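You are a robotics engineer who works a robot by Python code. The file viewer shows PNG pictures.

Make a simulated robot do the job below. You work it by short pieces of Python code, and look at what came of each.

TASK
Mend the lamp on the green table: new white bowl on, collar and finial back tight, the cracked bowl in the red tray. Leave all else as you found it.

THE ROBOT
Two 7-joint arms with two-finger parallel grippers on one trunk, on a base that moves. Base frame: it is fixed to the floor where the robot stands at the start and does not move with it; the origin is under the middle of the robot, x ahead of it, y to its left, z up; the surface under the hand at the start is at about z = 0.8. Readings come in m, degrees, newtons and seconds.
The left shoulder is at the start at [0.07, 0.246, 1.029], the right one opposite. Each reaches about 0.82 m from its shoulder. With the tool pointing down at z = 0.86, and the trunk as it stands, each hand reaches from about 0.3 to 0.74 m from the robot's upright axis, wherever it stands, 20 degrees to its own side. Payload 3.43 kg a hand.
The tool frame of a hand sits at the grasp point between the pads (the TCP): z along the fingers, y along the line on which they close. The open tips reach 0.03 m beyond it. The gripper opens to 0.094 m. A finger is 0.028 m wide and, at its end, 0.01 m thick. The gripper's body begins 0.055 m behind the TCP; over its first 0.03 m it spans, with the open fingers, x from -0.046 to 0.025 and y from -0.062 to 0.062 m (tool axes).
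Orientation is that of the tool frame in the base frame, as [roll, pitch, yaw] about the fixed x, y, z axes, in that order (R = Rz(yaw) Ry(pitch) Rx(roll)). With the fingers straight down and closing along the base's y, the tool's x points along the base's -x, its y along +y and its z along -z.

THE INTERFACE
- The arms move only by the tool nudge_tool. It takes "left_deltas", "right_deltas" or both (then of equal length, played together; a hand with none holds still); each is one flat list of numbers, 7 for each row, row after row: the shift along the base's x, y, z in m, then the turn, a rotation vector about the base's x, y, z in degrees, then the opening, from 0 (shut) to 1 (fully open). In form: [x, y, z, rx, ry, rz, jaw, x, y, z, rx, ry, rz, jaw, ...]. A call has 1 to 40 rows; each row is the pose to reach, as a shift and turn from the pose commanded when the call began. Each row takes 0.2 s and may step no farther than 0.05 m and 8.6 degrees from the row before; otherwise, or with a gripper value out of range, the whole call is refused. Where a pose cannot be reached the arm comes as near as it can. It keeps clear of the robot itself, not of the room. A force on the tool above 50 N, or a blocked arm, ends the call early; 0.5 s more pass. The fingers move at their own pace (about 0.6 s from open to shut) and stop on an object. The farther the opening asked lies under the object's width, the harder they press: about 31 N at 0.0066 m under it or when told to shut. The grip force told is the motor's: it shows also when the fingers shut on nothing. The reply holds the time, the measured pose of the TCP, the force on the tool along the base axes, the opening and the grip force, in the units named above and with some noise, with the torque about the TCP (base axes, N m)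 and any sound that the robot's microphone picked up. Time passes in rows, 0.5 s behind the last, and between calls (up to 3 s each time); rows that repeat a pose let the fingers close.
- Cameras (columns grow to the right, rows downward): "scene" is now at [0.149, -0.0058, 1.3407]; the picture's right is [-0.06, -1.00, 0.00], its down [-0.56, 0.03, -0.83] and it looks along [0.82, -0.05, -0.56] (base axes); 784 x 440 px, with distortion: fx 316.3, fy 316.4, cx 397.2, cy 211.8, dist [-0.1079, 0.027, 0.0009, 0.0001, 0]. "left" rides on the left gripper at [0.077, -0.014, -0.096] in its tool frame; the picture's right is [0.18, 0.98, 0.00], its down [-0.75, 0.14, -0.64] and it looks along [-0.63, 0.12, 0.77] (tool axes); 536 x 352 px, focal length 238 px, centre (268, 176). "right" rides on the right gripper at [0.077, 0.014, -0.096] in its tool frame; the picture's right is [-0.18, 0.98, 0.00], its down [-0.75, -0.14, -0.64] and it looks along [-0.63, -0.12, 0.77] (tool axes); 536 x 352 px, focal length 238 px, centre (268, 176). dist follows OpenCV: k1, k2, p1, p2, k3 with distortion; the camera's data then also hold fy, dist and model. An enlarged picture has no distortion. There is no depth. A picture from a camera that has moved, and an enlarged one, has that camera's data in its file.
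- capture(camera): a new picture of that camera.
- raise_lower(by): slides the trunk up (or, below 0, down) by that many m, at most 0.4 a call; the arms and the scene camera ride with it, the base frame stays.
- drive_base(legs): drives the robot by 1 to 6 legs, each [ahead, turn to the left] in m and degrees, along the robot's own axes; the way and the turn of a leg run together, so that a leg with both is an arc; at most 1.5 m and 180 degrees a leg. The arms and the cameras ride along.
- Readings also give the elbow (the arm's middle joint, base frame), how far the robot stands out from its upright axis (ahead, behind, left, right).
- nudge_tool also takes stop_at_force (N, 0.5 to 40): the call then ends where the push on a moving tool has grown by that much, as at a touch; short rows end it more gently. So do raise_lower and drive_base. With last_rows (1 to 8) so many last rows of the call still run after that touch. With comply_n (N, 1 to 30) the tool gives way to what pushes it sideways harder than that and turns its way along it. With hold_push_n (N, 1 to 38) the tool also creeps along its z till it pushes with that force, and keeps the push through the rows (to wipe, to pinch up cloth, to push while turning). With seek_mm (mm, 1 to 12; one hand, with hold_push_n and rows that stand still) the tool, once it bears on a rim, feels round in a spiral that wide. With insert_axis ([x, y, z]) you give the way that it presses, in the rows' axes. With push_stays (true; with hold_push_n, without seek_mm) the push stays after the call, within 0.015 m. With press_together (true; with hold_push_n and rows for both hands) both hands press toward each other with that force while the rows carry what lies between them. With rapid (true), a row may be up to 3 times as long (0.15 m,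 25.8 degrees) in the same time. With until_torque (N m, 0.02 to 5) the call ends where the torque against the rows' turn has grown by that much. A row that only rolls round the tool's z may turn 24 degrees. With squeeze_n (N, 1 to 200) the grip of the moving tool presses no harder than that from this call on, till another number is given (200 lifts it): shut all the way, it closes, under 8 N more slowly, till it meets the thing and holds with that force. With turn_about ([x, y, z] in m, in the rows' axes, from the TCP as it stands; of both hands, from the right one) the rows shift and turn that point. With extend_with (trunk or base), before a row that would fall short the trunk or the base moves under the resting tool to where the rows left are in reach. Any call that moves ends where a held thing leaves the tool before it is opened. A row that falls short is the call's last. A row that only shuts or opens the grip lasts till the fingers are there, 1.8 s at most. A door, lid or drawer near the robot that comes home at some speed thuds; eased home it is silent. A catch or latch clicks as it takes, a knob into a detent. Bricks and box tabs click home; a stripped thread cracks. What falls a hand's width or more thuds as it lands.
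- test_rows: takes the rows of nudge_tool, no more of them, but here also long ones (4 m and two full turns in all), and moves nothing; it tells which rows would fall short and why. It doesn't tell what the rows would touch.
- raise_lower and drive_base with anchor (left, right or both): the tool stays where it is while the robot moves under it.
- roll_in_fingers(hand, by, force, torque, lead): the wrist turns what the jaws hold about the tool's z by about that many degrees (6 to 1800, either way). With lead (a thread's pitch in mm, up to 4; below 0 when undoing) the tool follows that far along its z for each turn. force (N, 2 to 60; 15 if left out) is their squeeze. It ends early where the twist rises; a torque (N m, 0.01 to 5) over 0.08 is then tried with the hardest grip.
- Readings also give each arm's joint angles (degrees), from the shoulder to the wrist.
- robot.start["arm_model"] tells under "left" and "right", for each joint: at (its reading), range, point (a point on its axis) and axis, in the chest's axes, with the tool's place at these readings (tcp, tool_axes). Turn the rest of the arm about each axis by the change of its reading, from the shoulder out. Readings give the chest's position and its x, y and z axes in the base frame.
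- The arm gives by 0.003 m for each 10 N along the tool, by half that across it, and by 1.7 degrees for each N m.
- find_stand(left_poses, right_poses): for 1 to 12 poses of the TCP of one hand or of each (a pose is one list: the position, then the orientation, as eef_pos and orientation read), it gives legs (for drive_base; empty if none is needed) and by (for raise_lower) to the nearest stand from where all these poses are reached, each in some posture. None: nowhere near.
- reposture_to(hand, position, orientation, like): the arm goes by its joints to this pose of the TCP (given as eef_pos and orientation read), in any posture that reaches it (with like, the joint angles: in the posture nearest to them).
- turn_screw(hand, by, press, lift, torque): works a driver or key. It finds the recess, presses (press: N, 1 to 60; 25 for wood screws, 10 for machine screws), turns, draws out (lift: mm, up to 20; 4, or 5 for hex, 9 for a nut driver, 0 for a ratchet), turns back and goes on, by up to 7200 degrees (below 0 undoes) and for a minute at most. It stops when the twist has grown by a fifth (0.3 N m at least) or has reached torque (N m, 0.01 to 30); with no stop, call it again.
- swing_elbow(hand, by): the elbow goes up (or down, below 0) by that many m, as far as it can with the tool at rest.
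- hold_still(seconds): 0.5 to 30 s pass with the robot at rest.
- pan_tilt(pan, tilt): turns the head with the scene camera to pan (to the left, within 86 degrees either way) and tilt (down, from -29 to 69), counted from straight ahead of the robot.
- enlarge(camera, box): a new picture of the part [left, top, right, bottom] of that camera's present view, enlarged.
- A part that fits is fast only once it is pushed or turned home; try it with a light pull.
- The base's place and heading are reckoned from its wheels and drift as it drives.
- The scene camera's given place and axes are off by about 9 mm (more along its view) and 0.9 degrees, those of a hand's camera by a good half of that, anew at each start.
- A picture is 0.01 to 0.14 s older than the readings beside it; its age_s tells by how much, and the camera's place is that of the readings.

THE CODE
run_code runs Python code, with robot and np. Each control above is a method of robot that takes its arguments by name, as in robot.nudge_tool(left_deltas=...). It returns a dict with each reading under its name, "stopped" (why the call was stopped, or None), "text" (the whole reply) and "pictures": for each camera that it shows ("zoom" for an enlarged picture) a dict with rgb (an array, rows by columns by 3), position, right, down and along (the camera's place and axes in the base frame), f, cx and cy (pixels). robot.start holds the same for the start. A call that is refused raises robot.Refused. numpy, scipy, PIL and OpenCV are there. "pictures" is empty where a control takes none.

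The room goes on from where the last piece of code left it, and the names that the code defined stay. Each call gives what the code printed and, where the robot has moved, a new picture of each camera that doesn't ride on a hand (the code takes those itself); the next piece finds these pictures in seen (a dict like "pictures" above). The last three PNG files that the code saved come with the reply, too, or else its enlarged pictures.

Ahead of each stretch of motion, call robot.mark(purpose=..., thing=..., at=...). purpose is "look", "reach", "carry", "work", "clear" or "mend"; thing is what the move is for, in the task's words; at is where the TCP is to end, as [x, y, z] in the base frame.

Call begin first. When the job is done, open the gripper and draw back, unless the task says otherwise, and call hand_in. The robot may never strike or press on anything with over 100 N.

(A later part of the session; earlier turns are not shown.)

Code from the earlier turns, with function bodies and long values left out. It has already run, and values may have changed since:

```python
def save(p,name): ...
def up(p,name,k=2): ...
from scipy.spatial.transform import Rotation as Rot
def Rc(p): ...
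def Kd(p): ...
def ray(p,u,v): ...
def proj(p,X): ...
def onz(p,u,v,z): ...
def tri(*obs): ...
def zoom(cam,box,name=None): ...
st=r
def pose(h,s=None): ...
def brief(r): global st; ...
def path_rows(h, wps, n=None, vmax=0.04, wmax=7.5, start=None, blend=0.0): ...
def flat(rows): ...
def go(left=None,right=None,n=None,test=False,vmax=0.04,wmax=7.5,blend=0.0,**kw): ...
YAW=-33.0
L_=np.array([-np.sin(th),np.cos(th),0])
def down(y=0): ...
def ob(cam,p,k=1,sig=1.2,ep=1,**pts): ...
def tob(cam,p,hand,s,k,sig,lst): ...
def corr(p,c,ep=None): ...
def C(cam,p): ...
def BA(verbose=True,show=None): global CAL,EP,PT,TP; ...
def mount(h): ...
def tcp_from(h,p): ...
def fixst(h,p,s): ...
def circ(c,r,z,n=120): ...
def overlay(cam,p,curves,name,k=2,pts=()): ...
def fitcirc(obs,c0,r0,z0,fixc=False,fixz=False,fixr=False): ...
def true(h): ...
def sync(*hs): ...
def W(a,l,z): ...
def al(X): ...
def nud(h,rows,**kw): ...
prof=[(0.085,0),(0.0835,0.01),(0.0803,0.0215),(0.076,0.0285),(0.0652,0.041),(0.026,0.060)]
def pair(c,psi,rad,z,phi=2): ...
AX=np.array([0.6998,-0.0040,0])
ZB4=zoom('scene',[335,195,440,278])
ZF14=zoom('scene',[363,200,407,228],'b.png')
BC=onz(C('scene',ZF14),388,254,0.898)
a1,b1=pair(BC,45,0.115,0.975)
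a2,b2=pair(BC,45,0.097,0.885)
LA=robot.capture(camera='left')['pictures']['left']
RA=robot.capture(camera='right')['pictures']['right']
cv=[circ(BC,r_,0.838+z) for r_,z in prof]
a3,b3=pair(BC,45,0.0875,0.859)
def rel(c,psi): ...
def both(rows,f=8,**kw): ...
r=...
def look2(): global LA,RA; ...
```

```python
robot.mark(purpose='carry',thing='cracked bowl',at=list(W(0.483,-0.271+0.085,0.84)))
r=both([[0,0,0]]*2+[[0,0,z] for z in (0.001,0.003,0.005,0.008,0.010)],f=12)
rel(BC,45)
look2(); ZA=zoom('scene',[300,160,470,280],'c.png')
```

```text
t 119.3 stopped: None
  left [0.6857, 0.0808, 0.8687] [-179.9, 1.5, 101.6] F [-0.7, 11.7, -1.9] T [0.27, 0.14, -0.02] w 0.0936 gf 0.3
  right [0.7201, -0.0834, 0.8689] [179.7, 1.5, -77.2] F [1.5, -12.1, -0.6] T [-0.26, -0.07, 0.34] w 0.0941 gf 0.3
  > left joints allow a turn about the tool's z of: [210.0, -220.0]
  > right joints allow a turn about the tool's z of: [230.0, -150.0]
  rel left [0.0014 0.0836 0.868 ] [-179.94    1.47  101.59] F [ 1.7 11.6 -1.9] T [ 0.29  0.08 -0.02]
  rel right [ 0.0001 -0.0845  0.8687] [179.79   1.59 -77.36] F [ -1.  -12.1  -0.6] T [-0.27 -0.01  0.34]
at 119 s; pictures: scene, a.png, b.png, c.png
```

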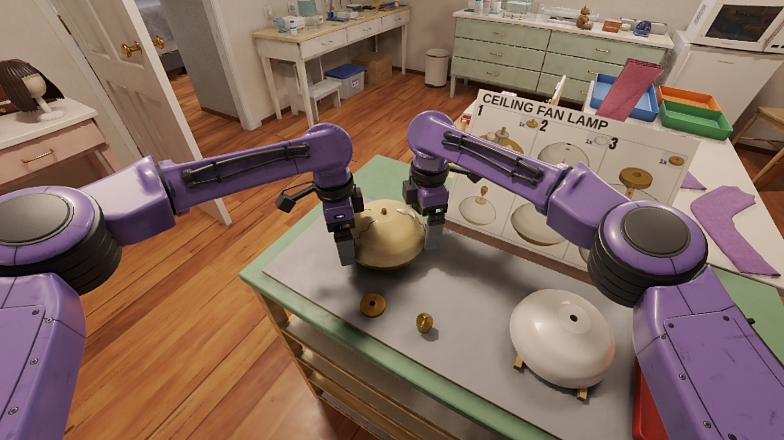

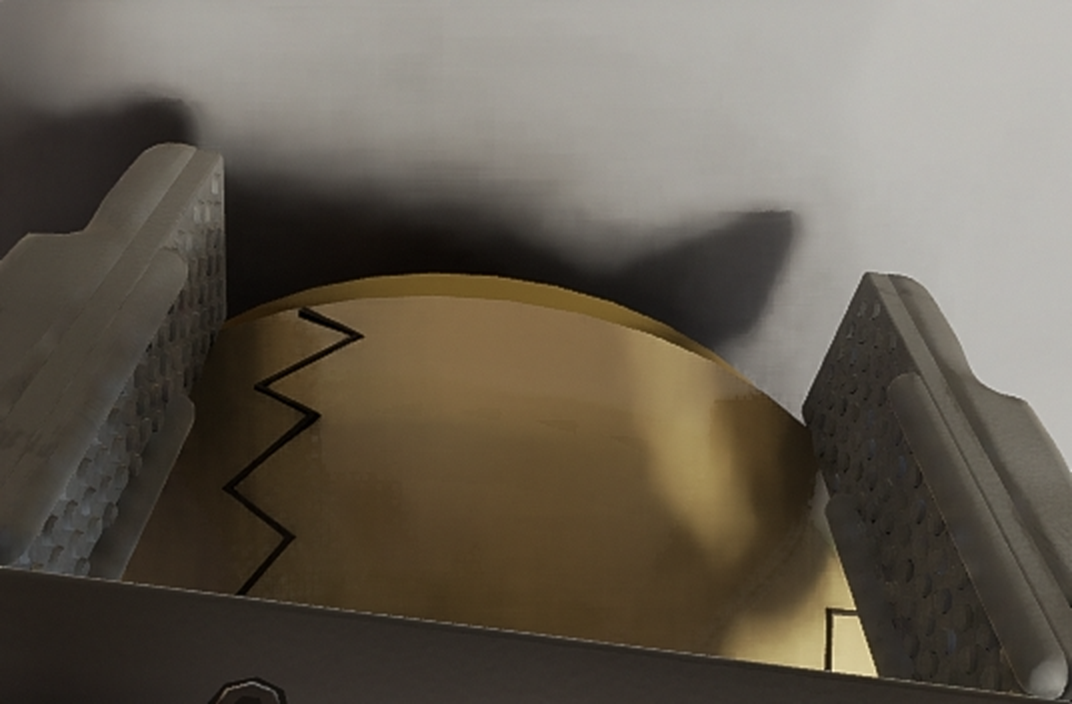

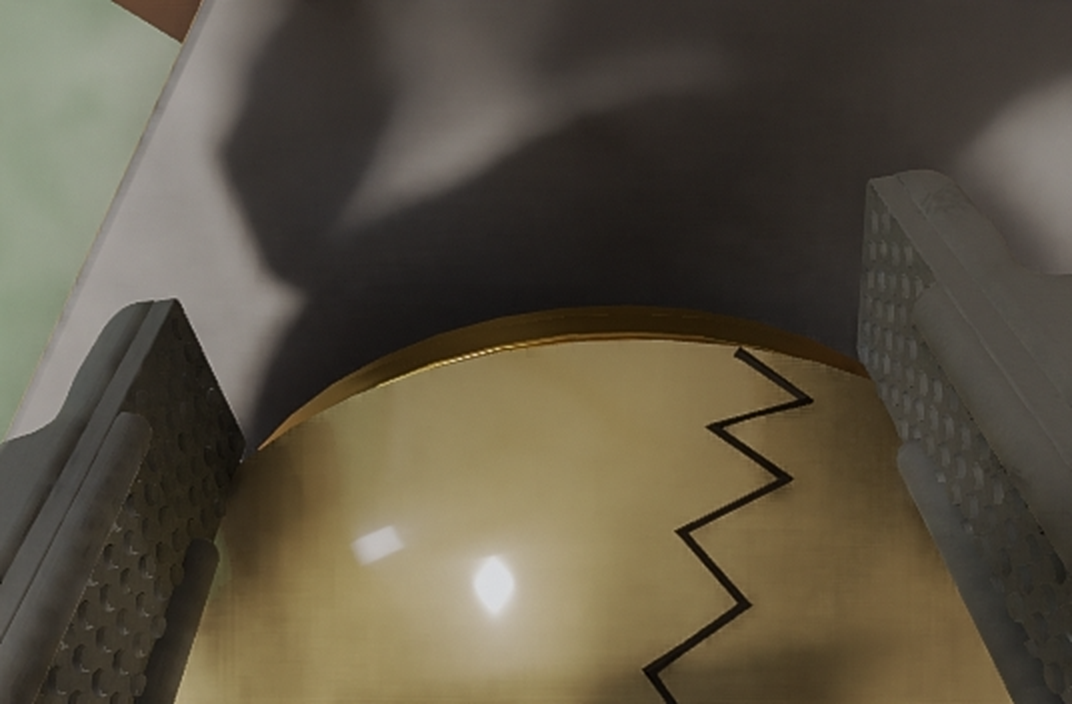

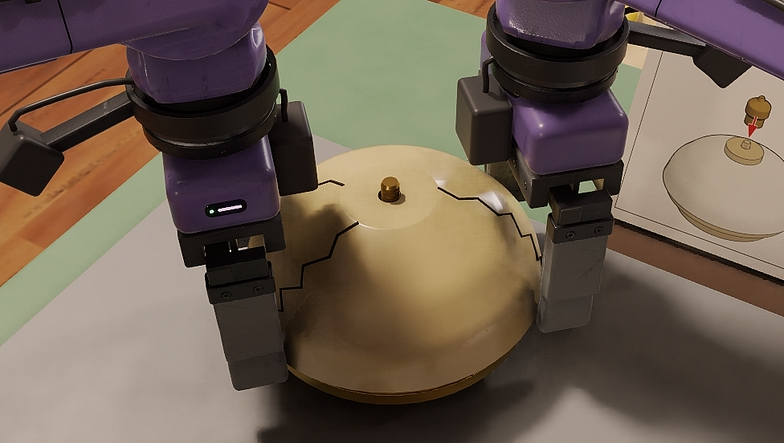

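```python
zs=[0.002,0.005,0.009,0.013,0.018,0.025,0.034,0.045,0.057,0.069,0.080,0.089,0.095,0.099,0.101,0.102,0.102,0.102]
xs=[0]*12+[-0.003,-0.009,-0.018,-0.028,-0.036,-0.04]
r=both([[x,0,z] for x,z in zip(xs,zs)],f=12)
rel(BC,45)
look2(); ZA=zoom('scene',[290,150,480,290],'c.png')
```

```text
t 123.5 stopped: None
  left [0.6435, 0.079, 0.9704] [-179.9, 1.5, 101.8] F [1.0, 12.1, -0.9] T [0.3, 0.05, 0.09] w 0.0936 gf 0.1
  right [0.6793, -0.0824, 0.9707] [179.7, 1.5, -77.2] F [-0.4, -11.6, -2.0] T [-0.25, -0.08, 0.41] w 0.0941 gf 0.4
  > left joints allow a turn about the tool's z of: [220.0, -210.0]
  > right joints allow a turn about the tool's z of: [230.0, -180.0]
  rel left [-0.0377  0.0911  0.9699] [179.99   1.5  101.74] F [ 3.5 11.6 -0.9] T [ 0.3  -0.01  0.09]
  rel right [-0.0378 -0.0768  0.9688] [179.78   1.43 -77.32] F [ -2.8 -11.3  -2. ] T [-0.26 -0.03  0.41]
at 123 s; pictures: scene, a.png, b.png, c.png
```

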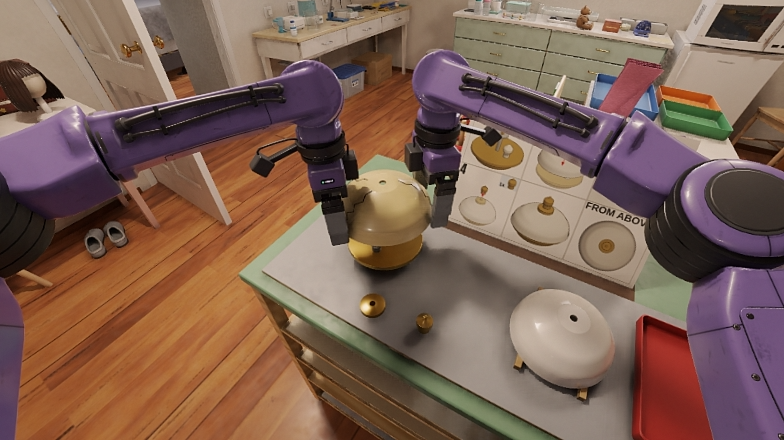

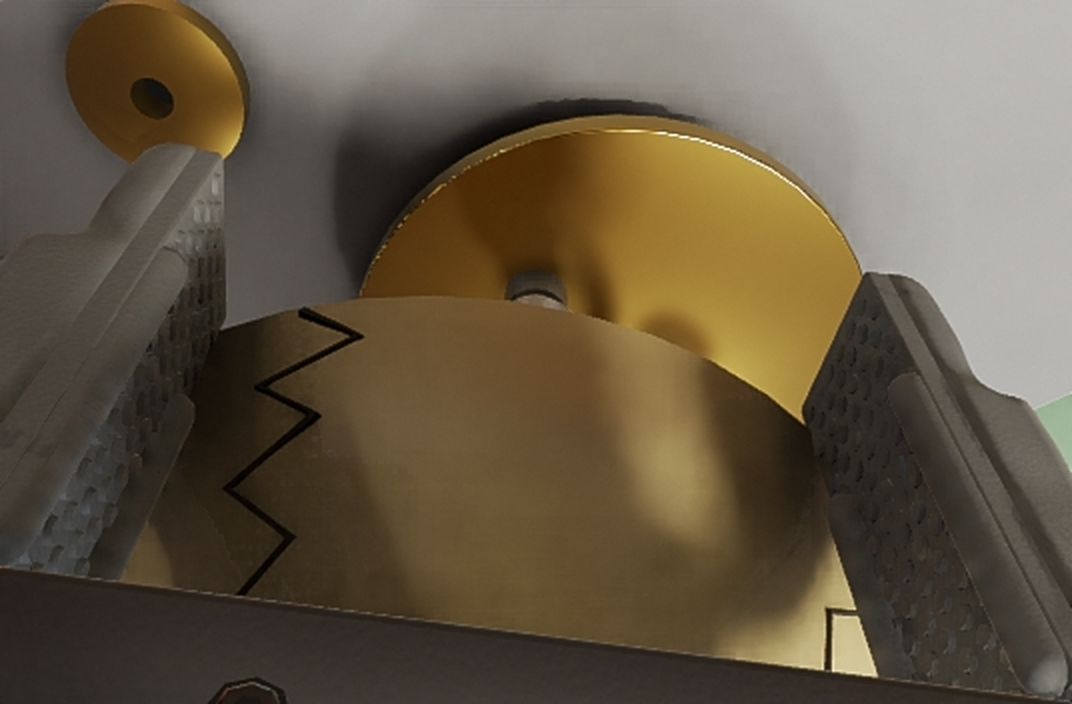

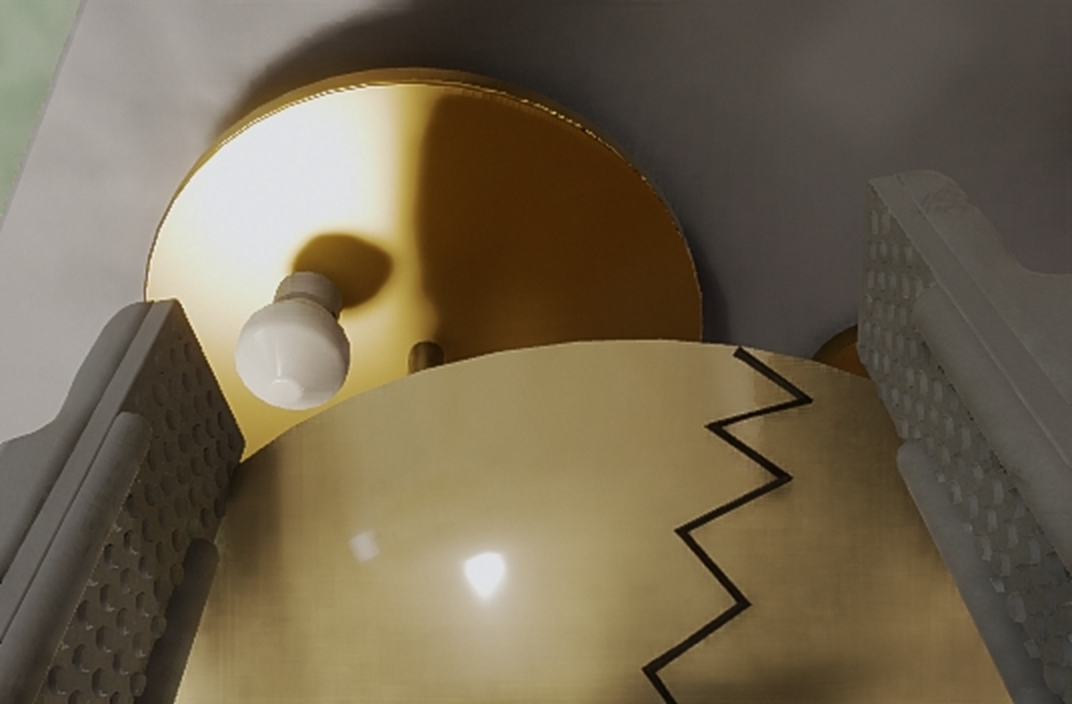

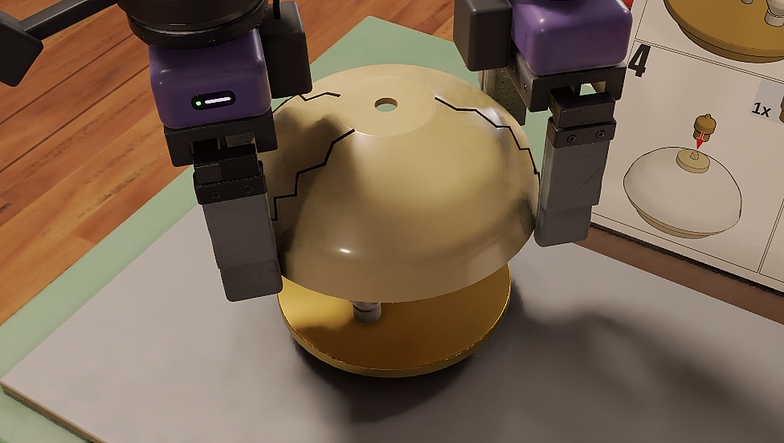

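```python
r=robot.drive_base(legs=[[0,-45]]); brief(r); print(r['robot x, y, heading'],r['chest position'])
TC=W(0.483,-0.271,0)
rel(TC,0)
look2()
mid=(pose('left')[0]+pose('right')[0])/2; d=TC+[0,0,0.93]-mid; print(al(mid),d)
rows=[[*(d*f),0,0,0,1] for f in np.linspace(.1,1,10)]+[[*(d+[0,0,-z]),0,0,0,1] for z in (.03,.06,.09)]
print(robot.test_rows(left_deltas=flat(rows),right_deltas=flat(rows))['text'])
```

```text
t 133.9 stopped: None
  left [0.5324, -0.3411, 0.9706] [-179.9, 1.6, 55.4] F [9.5, 9.7, -1.4] T [0.25, -0.16, 0.05] w 0.0936 gf 0.2
  right [0.4399, -0.4779, 0.9698] [179.9, 1.5, -123.3] F [-9.7, -9.4, -1.4] T [-0.25, 0.18, 0.41] w 0.0941 gf 0.0
[0.096, 0.0033, -49.1] [0.0956, -0.0004, 1.0308]
  rel left [0.0689 0.2229 0.9701] [-179.96    1.59   55.51] F [ 2.7 13.3 -1.4] T [0.3  0.   0.05]
  rel right [0.066  0.057  0.9698] [ 179.85    1.49 -123.43] F [ -3.  -13.2  -1.4] T [-0.31  0.01  0.41]
[ 0.5505 -0.131   0.9699] [-0.1328 -0.0806 -0.0399]
every row is in reach
at 134 s; pictures: scene, a.png, b.png
```

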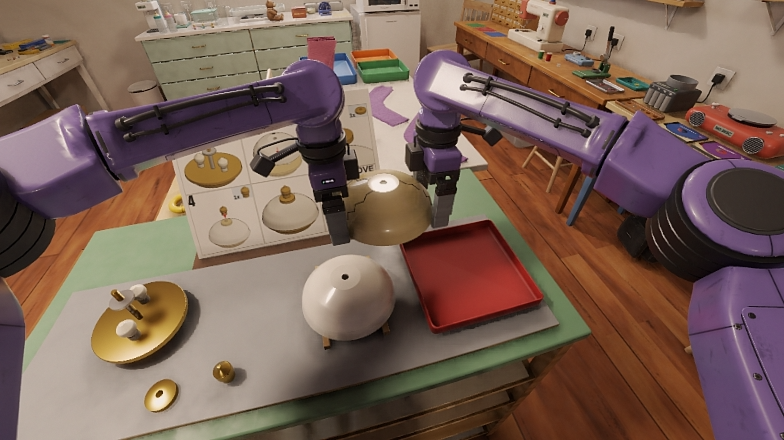

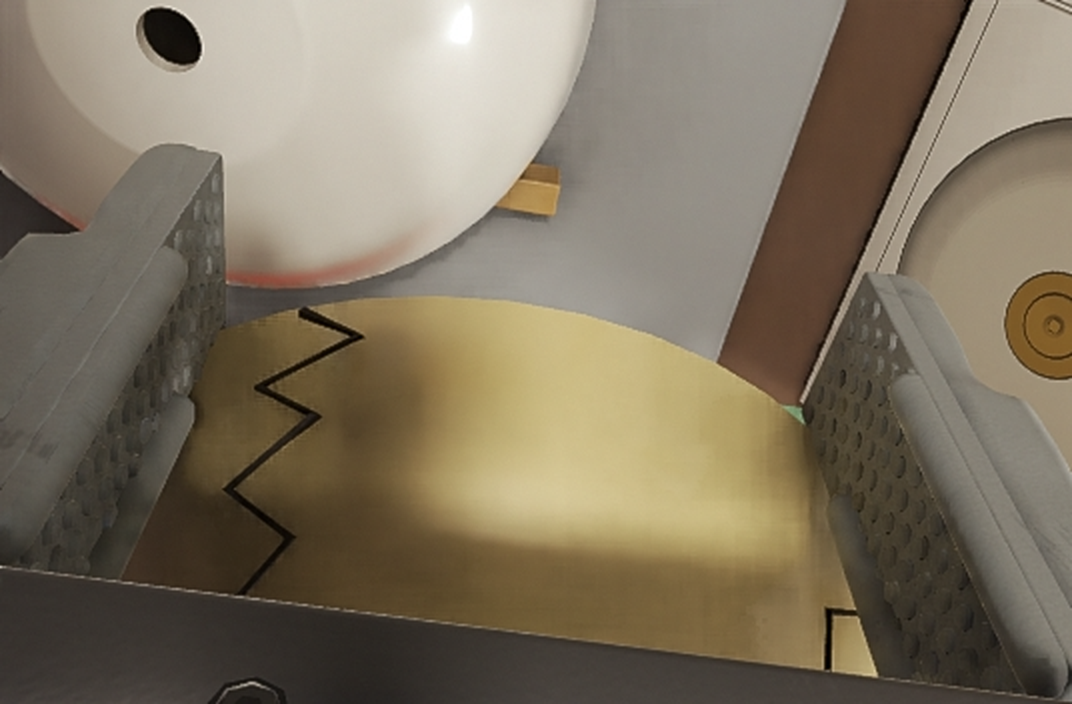

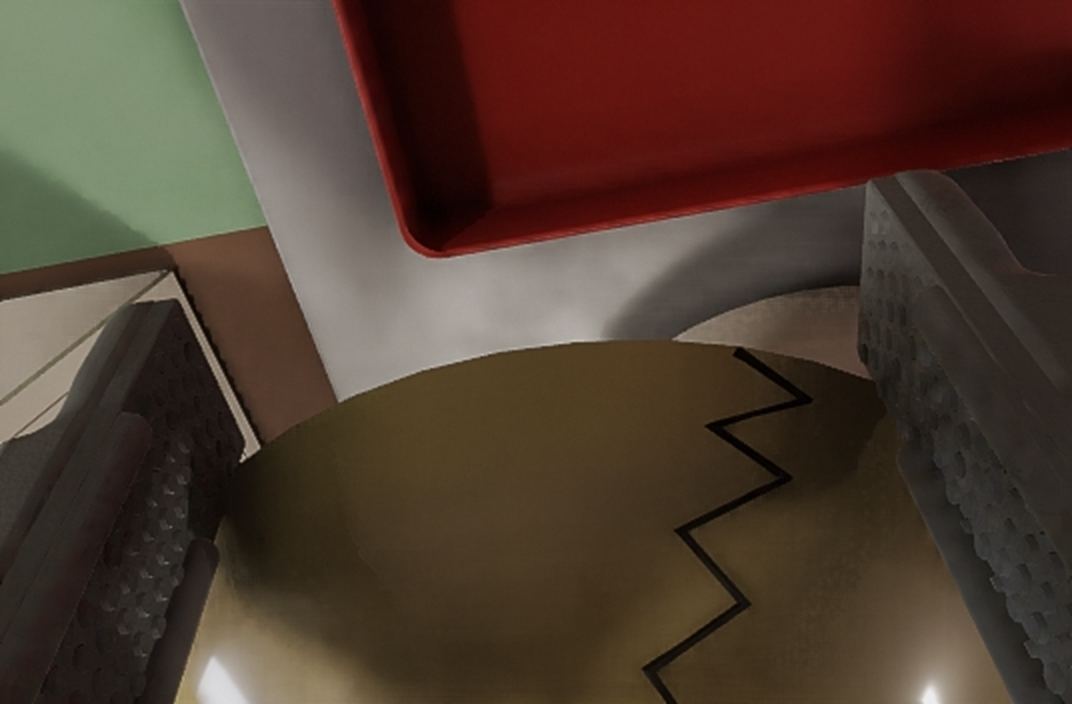

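```python
S4=seen['scene']
ZT2=zoom('scene',[395,212,555,338])
ZW4=zoom('scene',[292,248,402,355])
def rect(c,ha,hl,z,psi=0,n=40):
    t=np.radians(YAW+psi); a=np.array([np.cos(t),np.sin(t),0]); l=np.array([-np.sin(t),np.cos(t),0]); c=np.array([c[0],c[1],z]); s=np.linspace(-1,1,n)[:,None]
    return np.r_[c+ha*a+s*hl*l,c-ha*a+s*hl*l,c+hl*l+s*ha*a,c-hl*l+s*ha*a]
overlay('scene',ZT2,[np.zeros((1,3))+[5,0,0],rect(TC,.106,.106,.833),rect(TC,.106,.106,.808)],'a.png')
overlay('scene',ZW4,[circ(PT['wh'],r_,0.8214+z) for r_,z in prof],'b.png')
ZBase=zoom('scene',[80,270,200,375],'c.png')
```

```text
at 134 s; pictures: a.png, b.png, c.png
```

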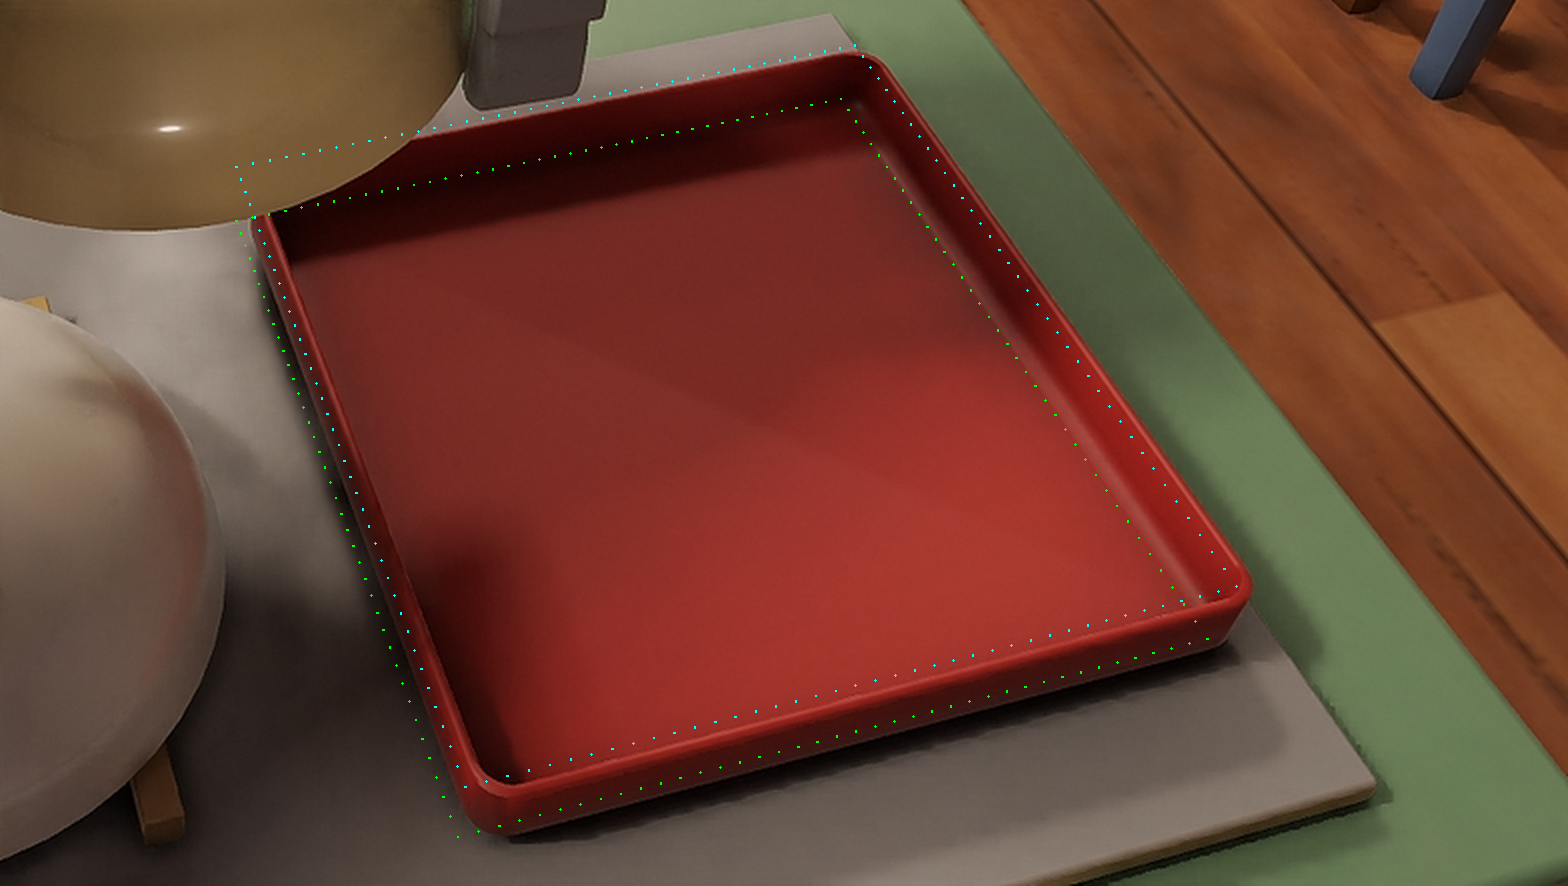

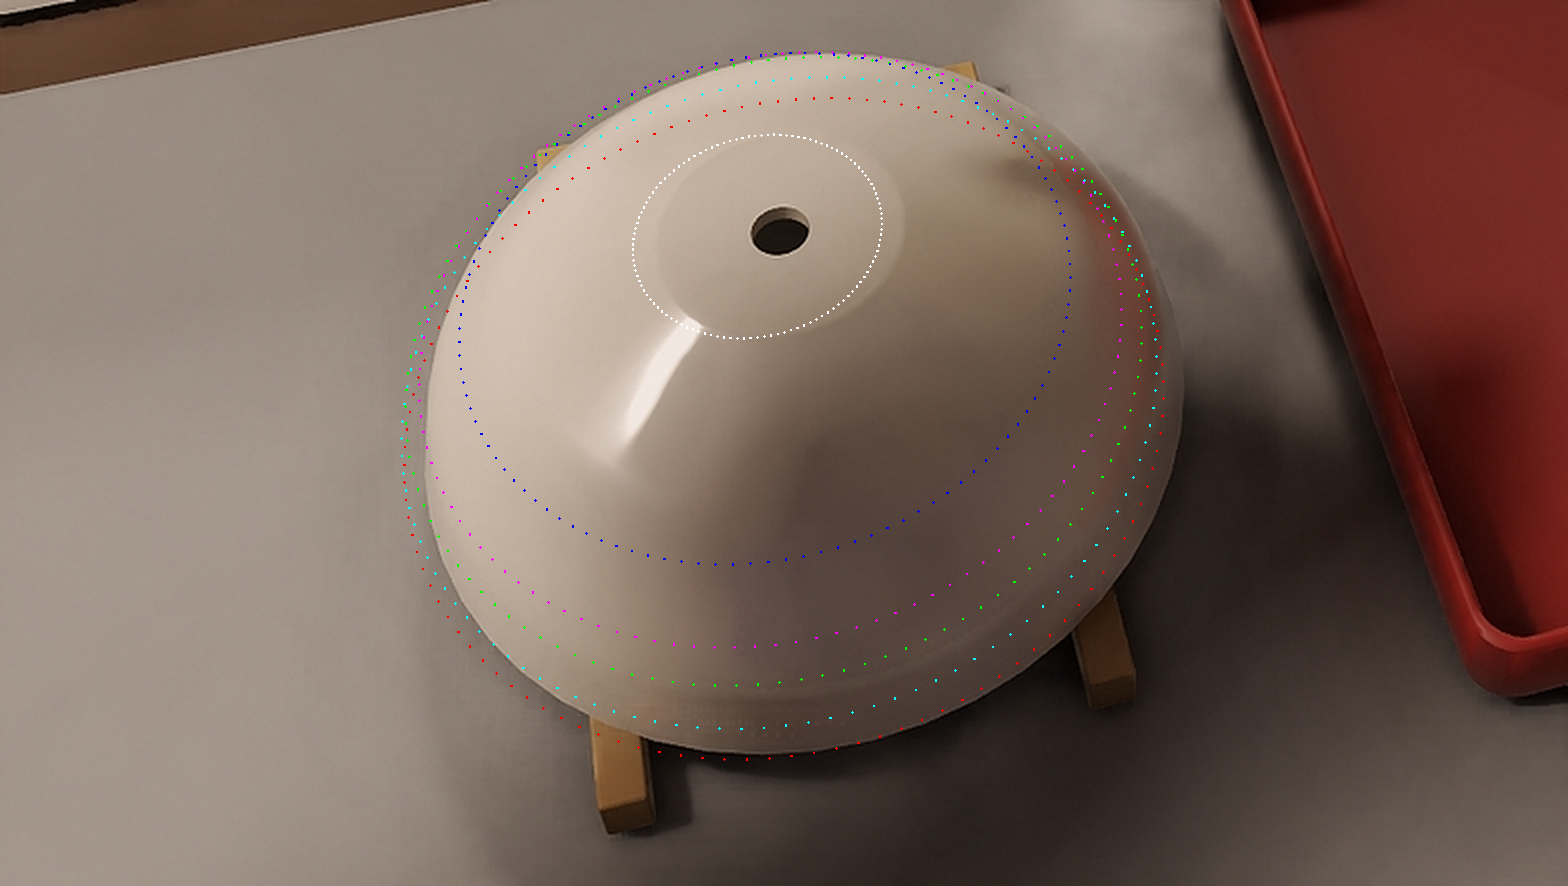

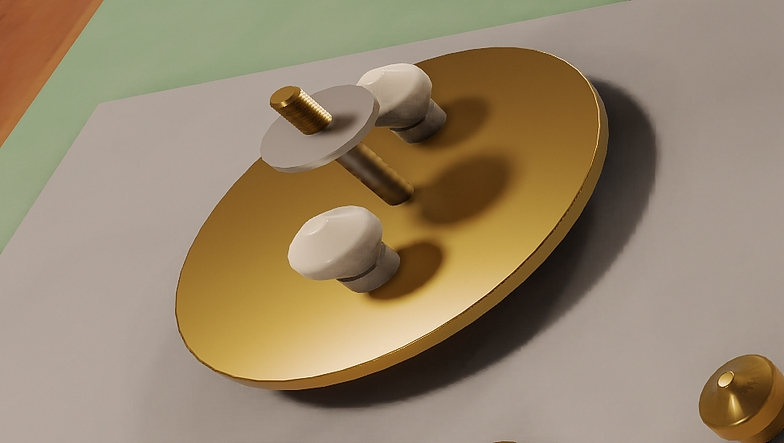

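```python
q=C('scene',ZT2);E={}
for n,l in dict(left=[(275,240),(462,760)],near=[(540,783),(1210,606)],right=[(890,78),(1235,560)],far=[(430,138),(830,57)]).items():
    E[n]=np.array([al(onz(q,u/2,v/2,0.833))[:2] for u,v in l]); print(n,E[n].ravel())
TC=W((E['near'][:,0].mean()+E['far'][:,0].mean())/2,(E['left'][:,1].mean()+E['right'][:,1].mean())/2,0); print(al(TC))
WC=onz(C('scene',ZW4),390,115.5,0.8814); print(WC,tri((C('scene',ZW4),390,115.5),(C('left',LA),169/2,39/2)))
def carry(wps,turn=0,f=12,vmax=0.02,blend=0.02,n=None,**kw):
    sync(); mid=(pose('left')[0]+pose('right')[0])/2
    rows=path_rows('left',[(p,None,1) for p in wps],vmax=vmax,blend=blend,n=n,start=(mid,Rot.identity()))
    rows[:,5]=turn*np.linspace(0,1,len(rows)+1)[1:]
    return both(rows[:,:6],f=f,**kw)
r=carry([TC+0.01*L_+[0,0,0.94],TC+[0,0,0.872]],turn=1.5)
rel(TC,0.6)
LA=robot.capture(camera='left')['pictures']['left'];RA=robot.capture(camera='right')['pictures']['right']
def fingers_down(h,z):
    P,Q=pose(h); X=P+Q.apply([[0.014,s*y,0.028] for s in(-1,1) for y in np.linspace(0.047,0.057,8)]); X[:,2]=z; return X
overlay('left',LA,[fingers_down('left',.833),rect(TC,.106,.106,.833,.6)],'a.png');overlay('right',RA,[fingers_down('right',.833),rect(TC,.106,.106,.833,.6)],'b.png')
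ZA=zoom('scene',[385,200,565,340],'c.png')
```

```text
left [ 0.5569 -0.1684  0.3838 -0.1666]
near [ 0.3733 -0.1827  0.3739 -0.367 ]
right [ 0.5721 -0.3808  0.3842 -0.3814]
far [ 0.5852 -0.2274  0.5862 -0.3664]
[ 0.4797 -0.2743  0.    ]
[ 0.4728 -0.2971  0.8814] (array([ 0.473 , -0.2965,  0.8812]), [0.0006653170023902266, 0.000665317002390419])
t 137.9 stopped: stopped in row 17 (left hand): the force on the tool passed its limit at 51 N (the readings are from after the stop); the commanded pose is now the measured one
  left [0.3829, -0.4425, 0.9009] [-175.9, 4.2, 56.7] F [0.9, -2.2, 4.8] T [-0.05, 0.14, 0.06] w 0.0936 gf 0.0
  right [0.3152, -0.5435, 0.8757] [180.0, 2.1, -122.6] F [0.0, -0.5, -0.5] T [0.01, 0.01, 0.02] w 0.0941 gf 0.0
  > left joints allow a turn about the tool's z of: [220.0, -150.0]
  > right joints allow a turn about the tool's z of: [260.0, -180.0]
  > stops so far: 1, the hardest at 51 N
  > stopped in row 17 (left hand): the force on the tool passed its limit at 51 N (the readings are from after the stop); the commanded pose is now the measured one
  rel left [0.0006 0.0622 0.9026] [-176.67    4.23   56.76] F [ 1.9 -1.4  4.8] T [-0.12  0.09  0.06]
  rel right [-0.0006 -0.0611  0.8777] [-179.82    2.07 -122.63] F [ 0.3 -0.4 -0.5] T [0.   0.01 0.02]
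at 138 s; hardest force stop 51 N; pictures: scene, a.png, b.png, c.png
```

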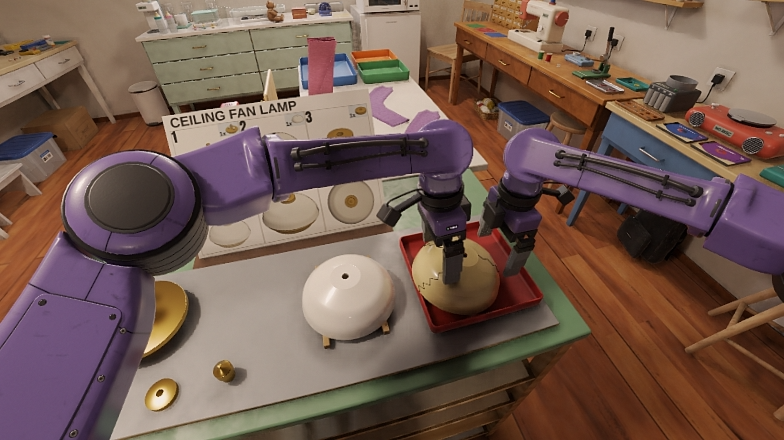

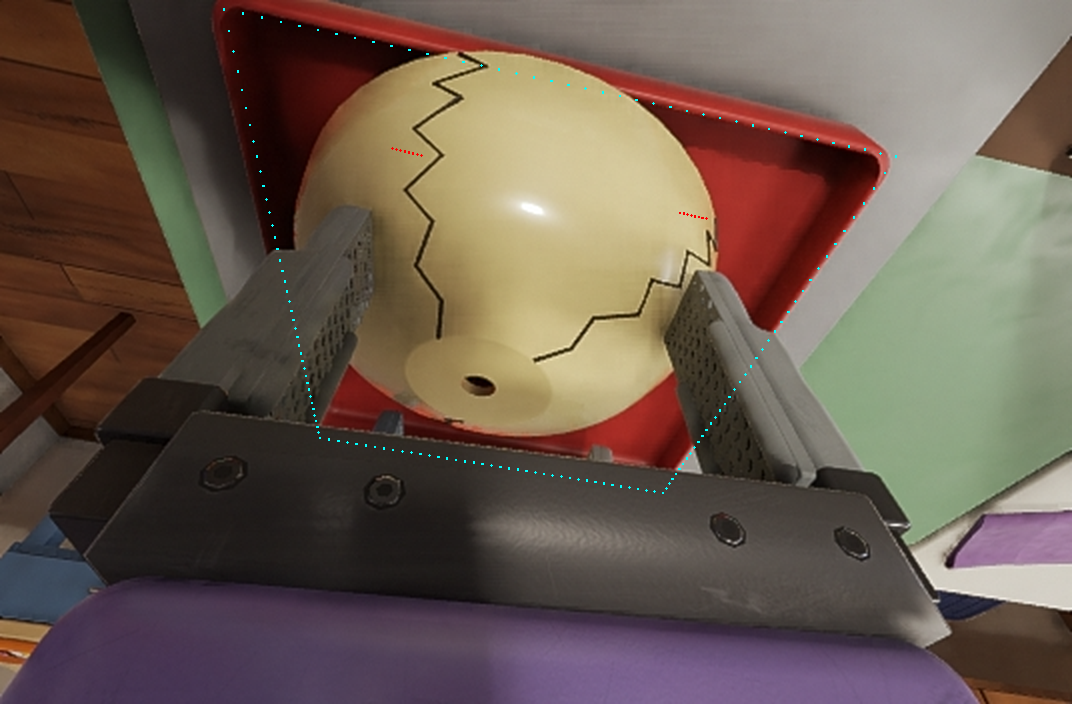

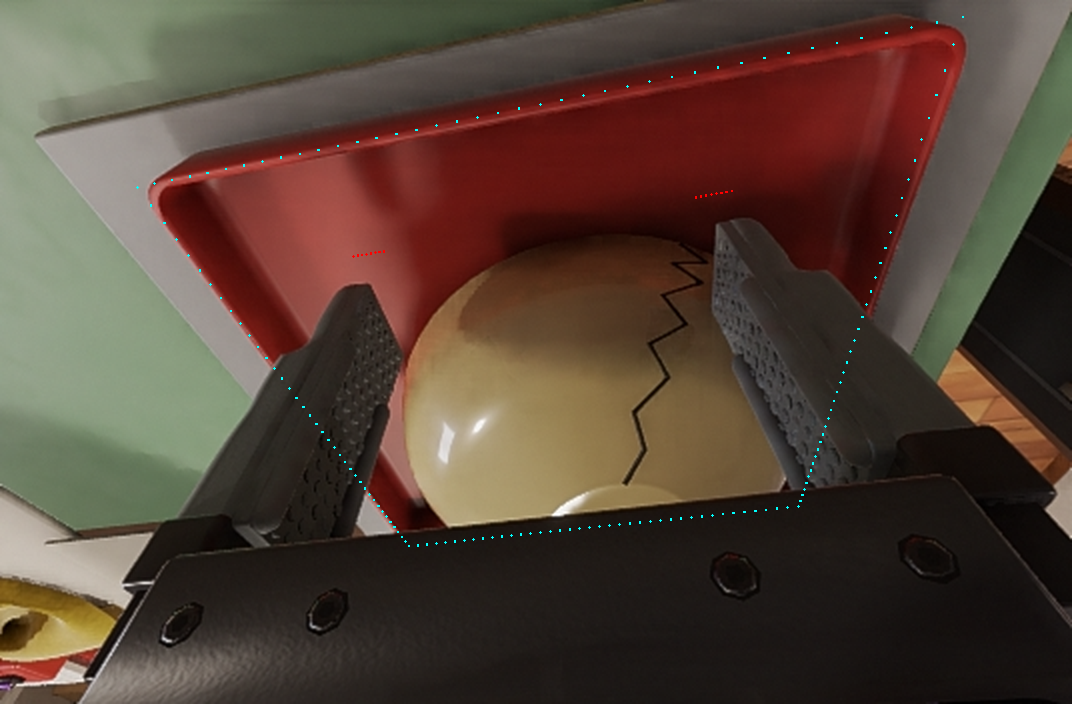

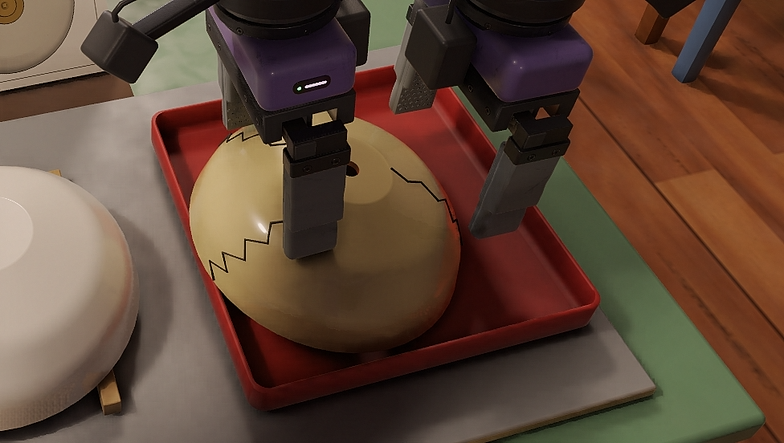

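```python
print(r['text'])
print('hole',al(tri((C('left',LA),479/2,385/2),(C('scene',ZA),350,168))[0]))
for n,(a,b) in dict(c1end=((459,54),(213,280)),c1x=((486,66),(211,262))).items():
    X,e=tri((C('left',LA),a[0]/2,a[1]/2),(C('scene',ZA),*b)); print(n,al(X),e)
X,e=tri((C('right',RA),625/2,483/2),(C('scene',ZA),392,169)); print('c2',al(X),e)
for h in('left','right'): print(al(pose(h)[0]))
q=C('scene',ZA)
print([al(onz(q,u,v,0.833))[:2] for u,v in[(155,125),(250,380),(280,391),(580,307),(592,280),(220,99)]])
print(st['left_joint angles'],st['right_joint angles'])
```

```text
time_s: 137.9
left_eef_pos: [0.3829, -0.4425, 0.9009]
left_orientation: [-175.9, 4.2, 56.7]
left_contact_force: [0.9, -2.2, 4.8]
left_wrist_torque: [-0.05, 0.14, 0.06]
left_gripper_width: 0.0936
left_finger_force: 0.0
left_joint angles: [115.2, -0.2, 64.9, 67.8, -25.0, -90.0, 10.1]
left_elbow: [0.4813, -0.1138, 1.1409]
right_eef_pos: [0.3152, -0.5435, 0.8757]
right_orientation: [180.0, 2.1, -122.6]
right_contact_force: [0.0, -0.5, -0.5]
right_wrist_torque: [0.01, 0.01, 0.02]
right_gripper_width: 0.0941
right_finger_force: 0.0
right_joint angles: [113.0, 38.7, 64.7, 88.4, -41.1, -95.3, -34.1]
right_elbow: [-0.0155, -0.4903, 1.1132]
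left joints allow a turn about the tool's z of: [220.0, -150.0]
right joints allow a turn about the tool's z of: [260.0, -180.0]
trunk travel left (down, up): [-0.611, 0.229]
robot x, y, heading: [0.0961, 0.0031, -49.1]
stands out: [0.62, 0.272, 0.31, 0.485]
chest position: [0.0961, -0.0018, 1.0297]
chest axes: [[0.6536, -0.7568, -0.0015], [0.7568, 0.6536, 0.0008], [0.0004, -0.0016, 1.0]]
head pan, tilt: [0.0, 42.0]
stops so far: 1, the hardest at 51 N
stopped in row 17 (left hand): the force on the tool passed its limit at 51 N (the readings are from after the stop); the commanded pose is now the measured one
hole [ 0.4657 -0.2561  0.884 ]
c1end [ 0.4427 -0.1663  0.8393] [0.000823729887064758, 0.0008237298870649791]
c1x [ 0.4514 -0.1671  0.8445] [0.0013754974313154355, 0.001375497431315419]
c2 [ 0.463  -0.2826  0.8805] [0.0005457661435850947, 0.000545766143584998]
[ 0.4796 -0.2121  0.9026]
[ 0.4797 -0.3354  0.8777]
[array([ 0.575 , -0.1688]), array([ 0.3815, -0.1685]), array([ 0.3713, -0.1818]), array([ 0.3745, -0.367 ]), array([ 0.3886, -0.3844]), array([ 0.587 , -0.2197])]
[115.2, -0.2, 64.9, 67.8, -25.0, -90.0, 10.1] [113.0, 38.7, 64.7, 88.4, -41.1, -95.3, -34.1]
at 138 s; pictures: none, as the robot has not moved
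```

```python
robot.mark(purpose='mend',thing='cracked bowl',at=list(W(0.468,-0.190,0.867)))
sync()
QL=pair(TC,0,0,0)[0][1]; QR=pair(TC,0,0,0)[1][1]
r=go(left=[(W(0.477,-0.200,0.912),QL,1),(W(0.468,-0.152,0.903),QL,1),(W(0.468,-0.151,0.868),QL,1)],right=[(W(0.48,-0.362,0.90),QR,1),(W(0.48,-0.362,0.95),QR,1)],vmax=0.02,blend=0.008)
rel(TC,0)
if not r['stopped']:
    r=nud('left',[[*(-L_*0.004*k),0,0,0,1] for k in range(1,11)],stop_at_force=8)
LA=robot.capture(camera='left')['pictures']['left'];RA=robot.capture(camera='right')['pictures']['right']
up(LA,'a.png');up(RA,'b.png')
ZA=zoom('scene',[385,200,565,340],'c.png')
```

```text
t 140.1 stopped: None
  left [0.4071, -0.3828, 0.8668] [179.3, 1.7, 57.1] F [0.6, -0.1, -0.4] T [0.01, -0.01, 0.04] w 0.0936 gf 0.1
  right [0.3014, -0.5654, 0.9512] [-179.9, 2.1, -123.0] F [0.1, -0.3, -0.6] T [-0.03, -0.02, 0.01] w 0.0941 gf 0.1
  > left joints allow a turn about the tool's z of: [230.0, -170.0]
  > right joints allow a turn about the tool's z of: [260.0, -180.0]
  > stops so far: 1, the hardest at 51 N
  rel left [-0.0111  0.1228  0.8659] [179.54   1.7   57.1 ] F [ 0.6  0.2 -0.4] T [ 0.01 -0.    0.04]
  rel right [ 0.0019 -0.0882  0.9502] [-179.88    2.01 -122.93] F [ 0.2 -0.2 -0.6] T [-0.01 -0.03  0.01]
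t 143.1 stopped: None
  left [0.3867, -0.4154, 0.8653] [179.3, 1.7, 57.1] F [1.0, 0.6, 2.3] T [0.0, -0.03, -0.01] w 0.0936 gf 0.0
  right [0.3015, -0.5652, 0.951] [-179.9, 2.1, -123.0] F [0.7, 0.5, -0.4] T [0.01, 0.0, 0.0] w 0.0941 gf 0.1
  > left joints allow a turn about the tool's z of: [230.0, -140.0]
  > stops so far: 1, the hardest at 51 N
  true [ 0.3871 -0.4157  0.8647] [179.4752   1.5203  57.2454]
at 143 s; pictures: scene, a.png, b.png, c.png
```

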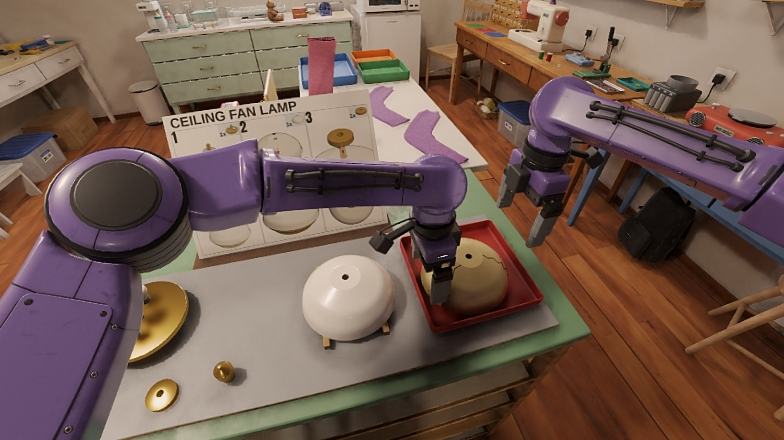

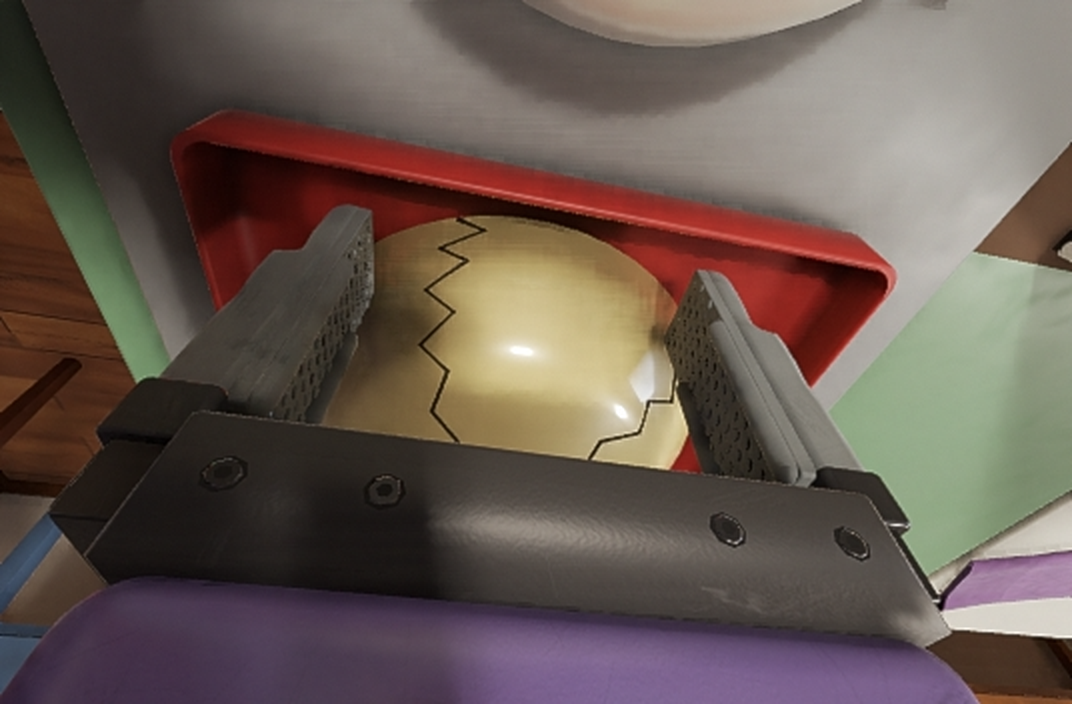

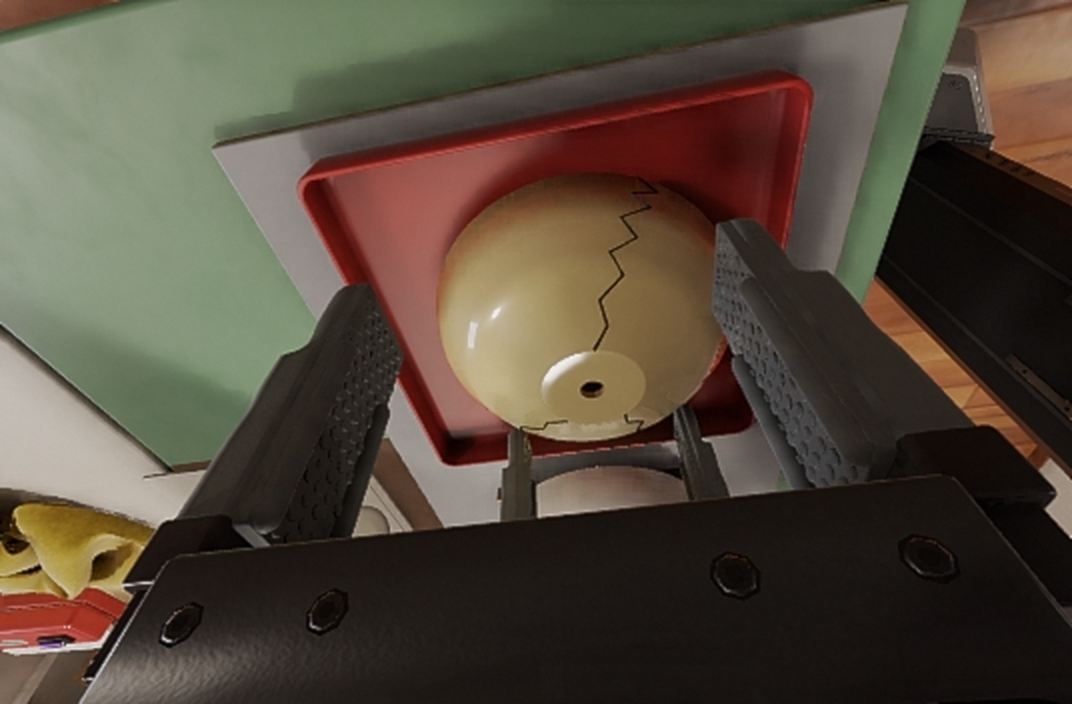

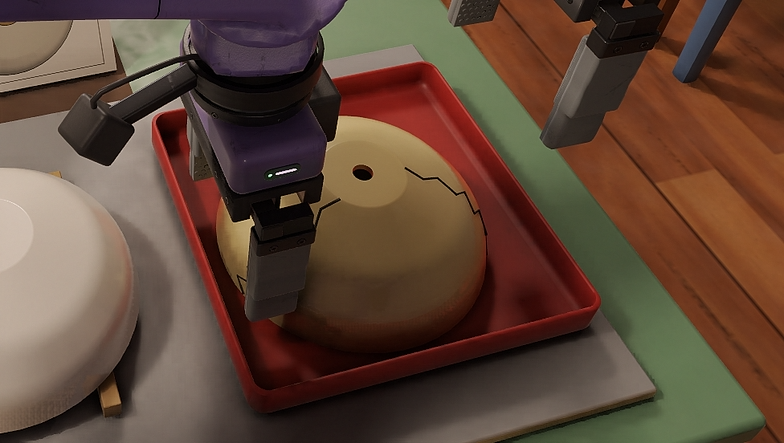

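```python
print('cracked hole',al(tri((C('right',RA),592/2,389/2),(C('scene',ZA),363,173))[0]))
robot.mark(purpose='clear',thing='cracked bowl',at=list(W(0.46,-0.14,0.95)))
sync()
r=go(left=[(W(0.468,-0.18,0.90),None,1),(W(0.465,-0.14,0.95),None,1)],blend=0.02)
robot.mark(purpose='reach',thing='new white bowl',at=list(pair(WC,-3,0.087,0.8385,8)[0][0]))
r=robot.drive_base(legs=[[0,11]]); brief(r); print(r['robot x, y, heading'])
sync()
a1,b1=pair(WC,-3,0.108,0.945,8); a2,b2=pair(WC,-3,0.097,0.875,8)
t=go(left=[a1,a2],right=[b1,b2],blend=0.03,test=True)
if t['text'].startswith('every'):
    r=go(left=[a1,a2],right=[b1,b2],blend=0.025)
rel(WC,-3); print(st['left_joint angles'],st['right_joint angles'])
LA=robot.capture(camera='left')['pictures']['left'];RA=robot.capture(camera='right')['pictures']['right']
cv=[circ(WC,r_,0.8214+z) for r_,z in prof]
overlay('left',LA,cv[:1]+[fingers_down('left',.808)],'a.png');overlay('right',RA,cv[:1]+[fingers_down('right',.833)],'b.png')
ZA=zoom('scene',[305,220,475,350]);overlay('scene',ZA,[cv[0],cv[-1]],'c.png')
```

```text
cracked hole [ 0.4716 -0.269   0.8726]
t 144.7 stopped: None
  left [0.4089, -0.3725, 0.9498] [179.3, 1.7, 57.1] F [-0.5, 0.3, 0.1] T [0.0, -0.03, -0.01] w 0.0936 gf 0.0
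  right [0.3014, -0.5655, 0.9507] [-179.9, 2.1, -123.0] F [0.4, 0.3, 0.9] T [-0.01, 0.03, 0.01] w 0.0941 gf 0.2
  > left joints allow a turn about the tool's z of: [240.0, -190.0]
  > stops so far: 1, the hardest at 51 N
t 146.2 stopped: None
  left [0.4747, -0.3054, 0.9498] [179.4, 1.7, 68.3] F [0.5, 0.0, 0.0] T [-0.01, -0.06, 0.01] w 0.0936 gf 0.0
  right [0.4074, -0.5136, 0.9499] [-180.0, 1.9, -111.7] F [0.8, 0.7, 0.8] T [0.02, 0.02, -0.02] w 0.0941 gf 0.1
  > stops so far: 1, the hardest at 51 N
[0.0961, 0.0012, -37.9]
8 every row is in reach
t 148.3 stopped: None
  left [0.5289, -0.22, 0.8752] [180.0, 8.0, 54.0] F [0.3, 0.4, -0.7] T [0.01, 0.01, 0.01] w 0.0936 gf 0.1
  right [0.4155, -0.3745, 0.8742] [179.9, 8.1, -126.1] F [0.0, -0.7, -0.2] T [-0.02, -0.03, 0.0] w 0.0941 gf 0.0
  > left joints allow a turn about the tool's z of: [210.0, -240.0]
  > right joints allow a turn about the tool's z of: [250.0, -210.0]
  > stops so far: 1, the hardest at 51 N
  rel left [-0.0006  0.0973  0.8739] [-179.97    7.96   53.98] F [ 0.   0.5 -0.7] T [0.   0.01 0.01]
  rel right [-0.0009 -0.0975  0.8743] [ 179.93    8.04 -126.11] F [ 0.4 -0.6 -0.2] T [ 0.   -0.04  0.  ]
[118.8, 35.4, 62.1, 105.4, -43.0, -80.1, -4.9] [118.0, 36.0, 62.5, 104.2, -42.3, -81.3, -9.8]
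at 148 s; pictures: scene, a.png, b.png, c.png
```

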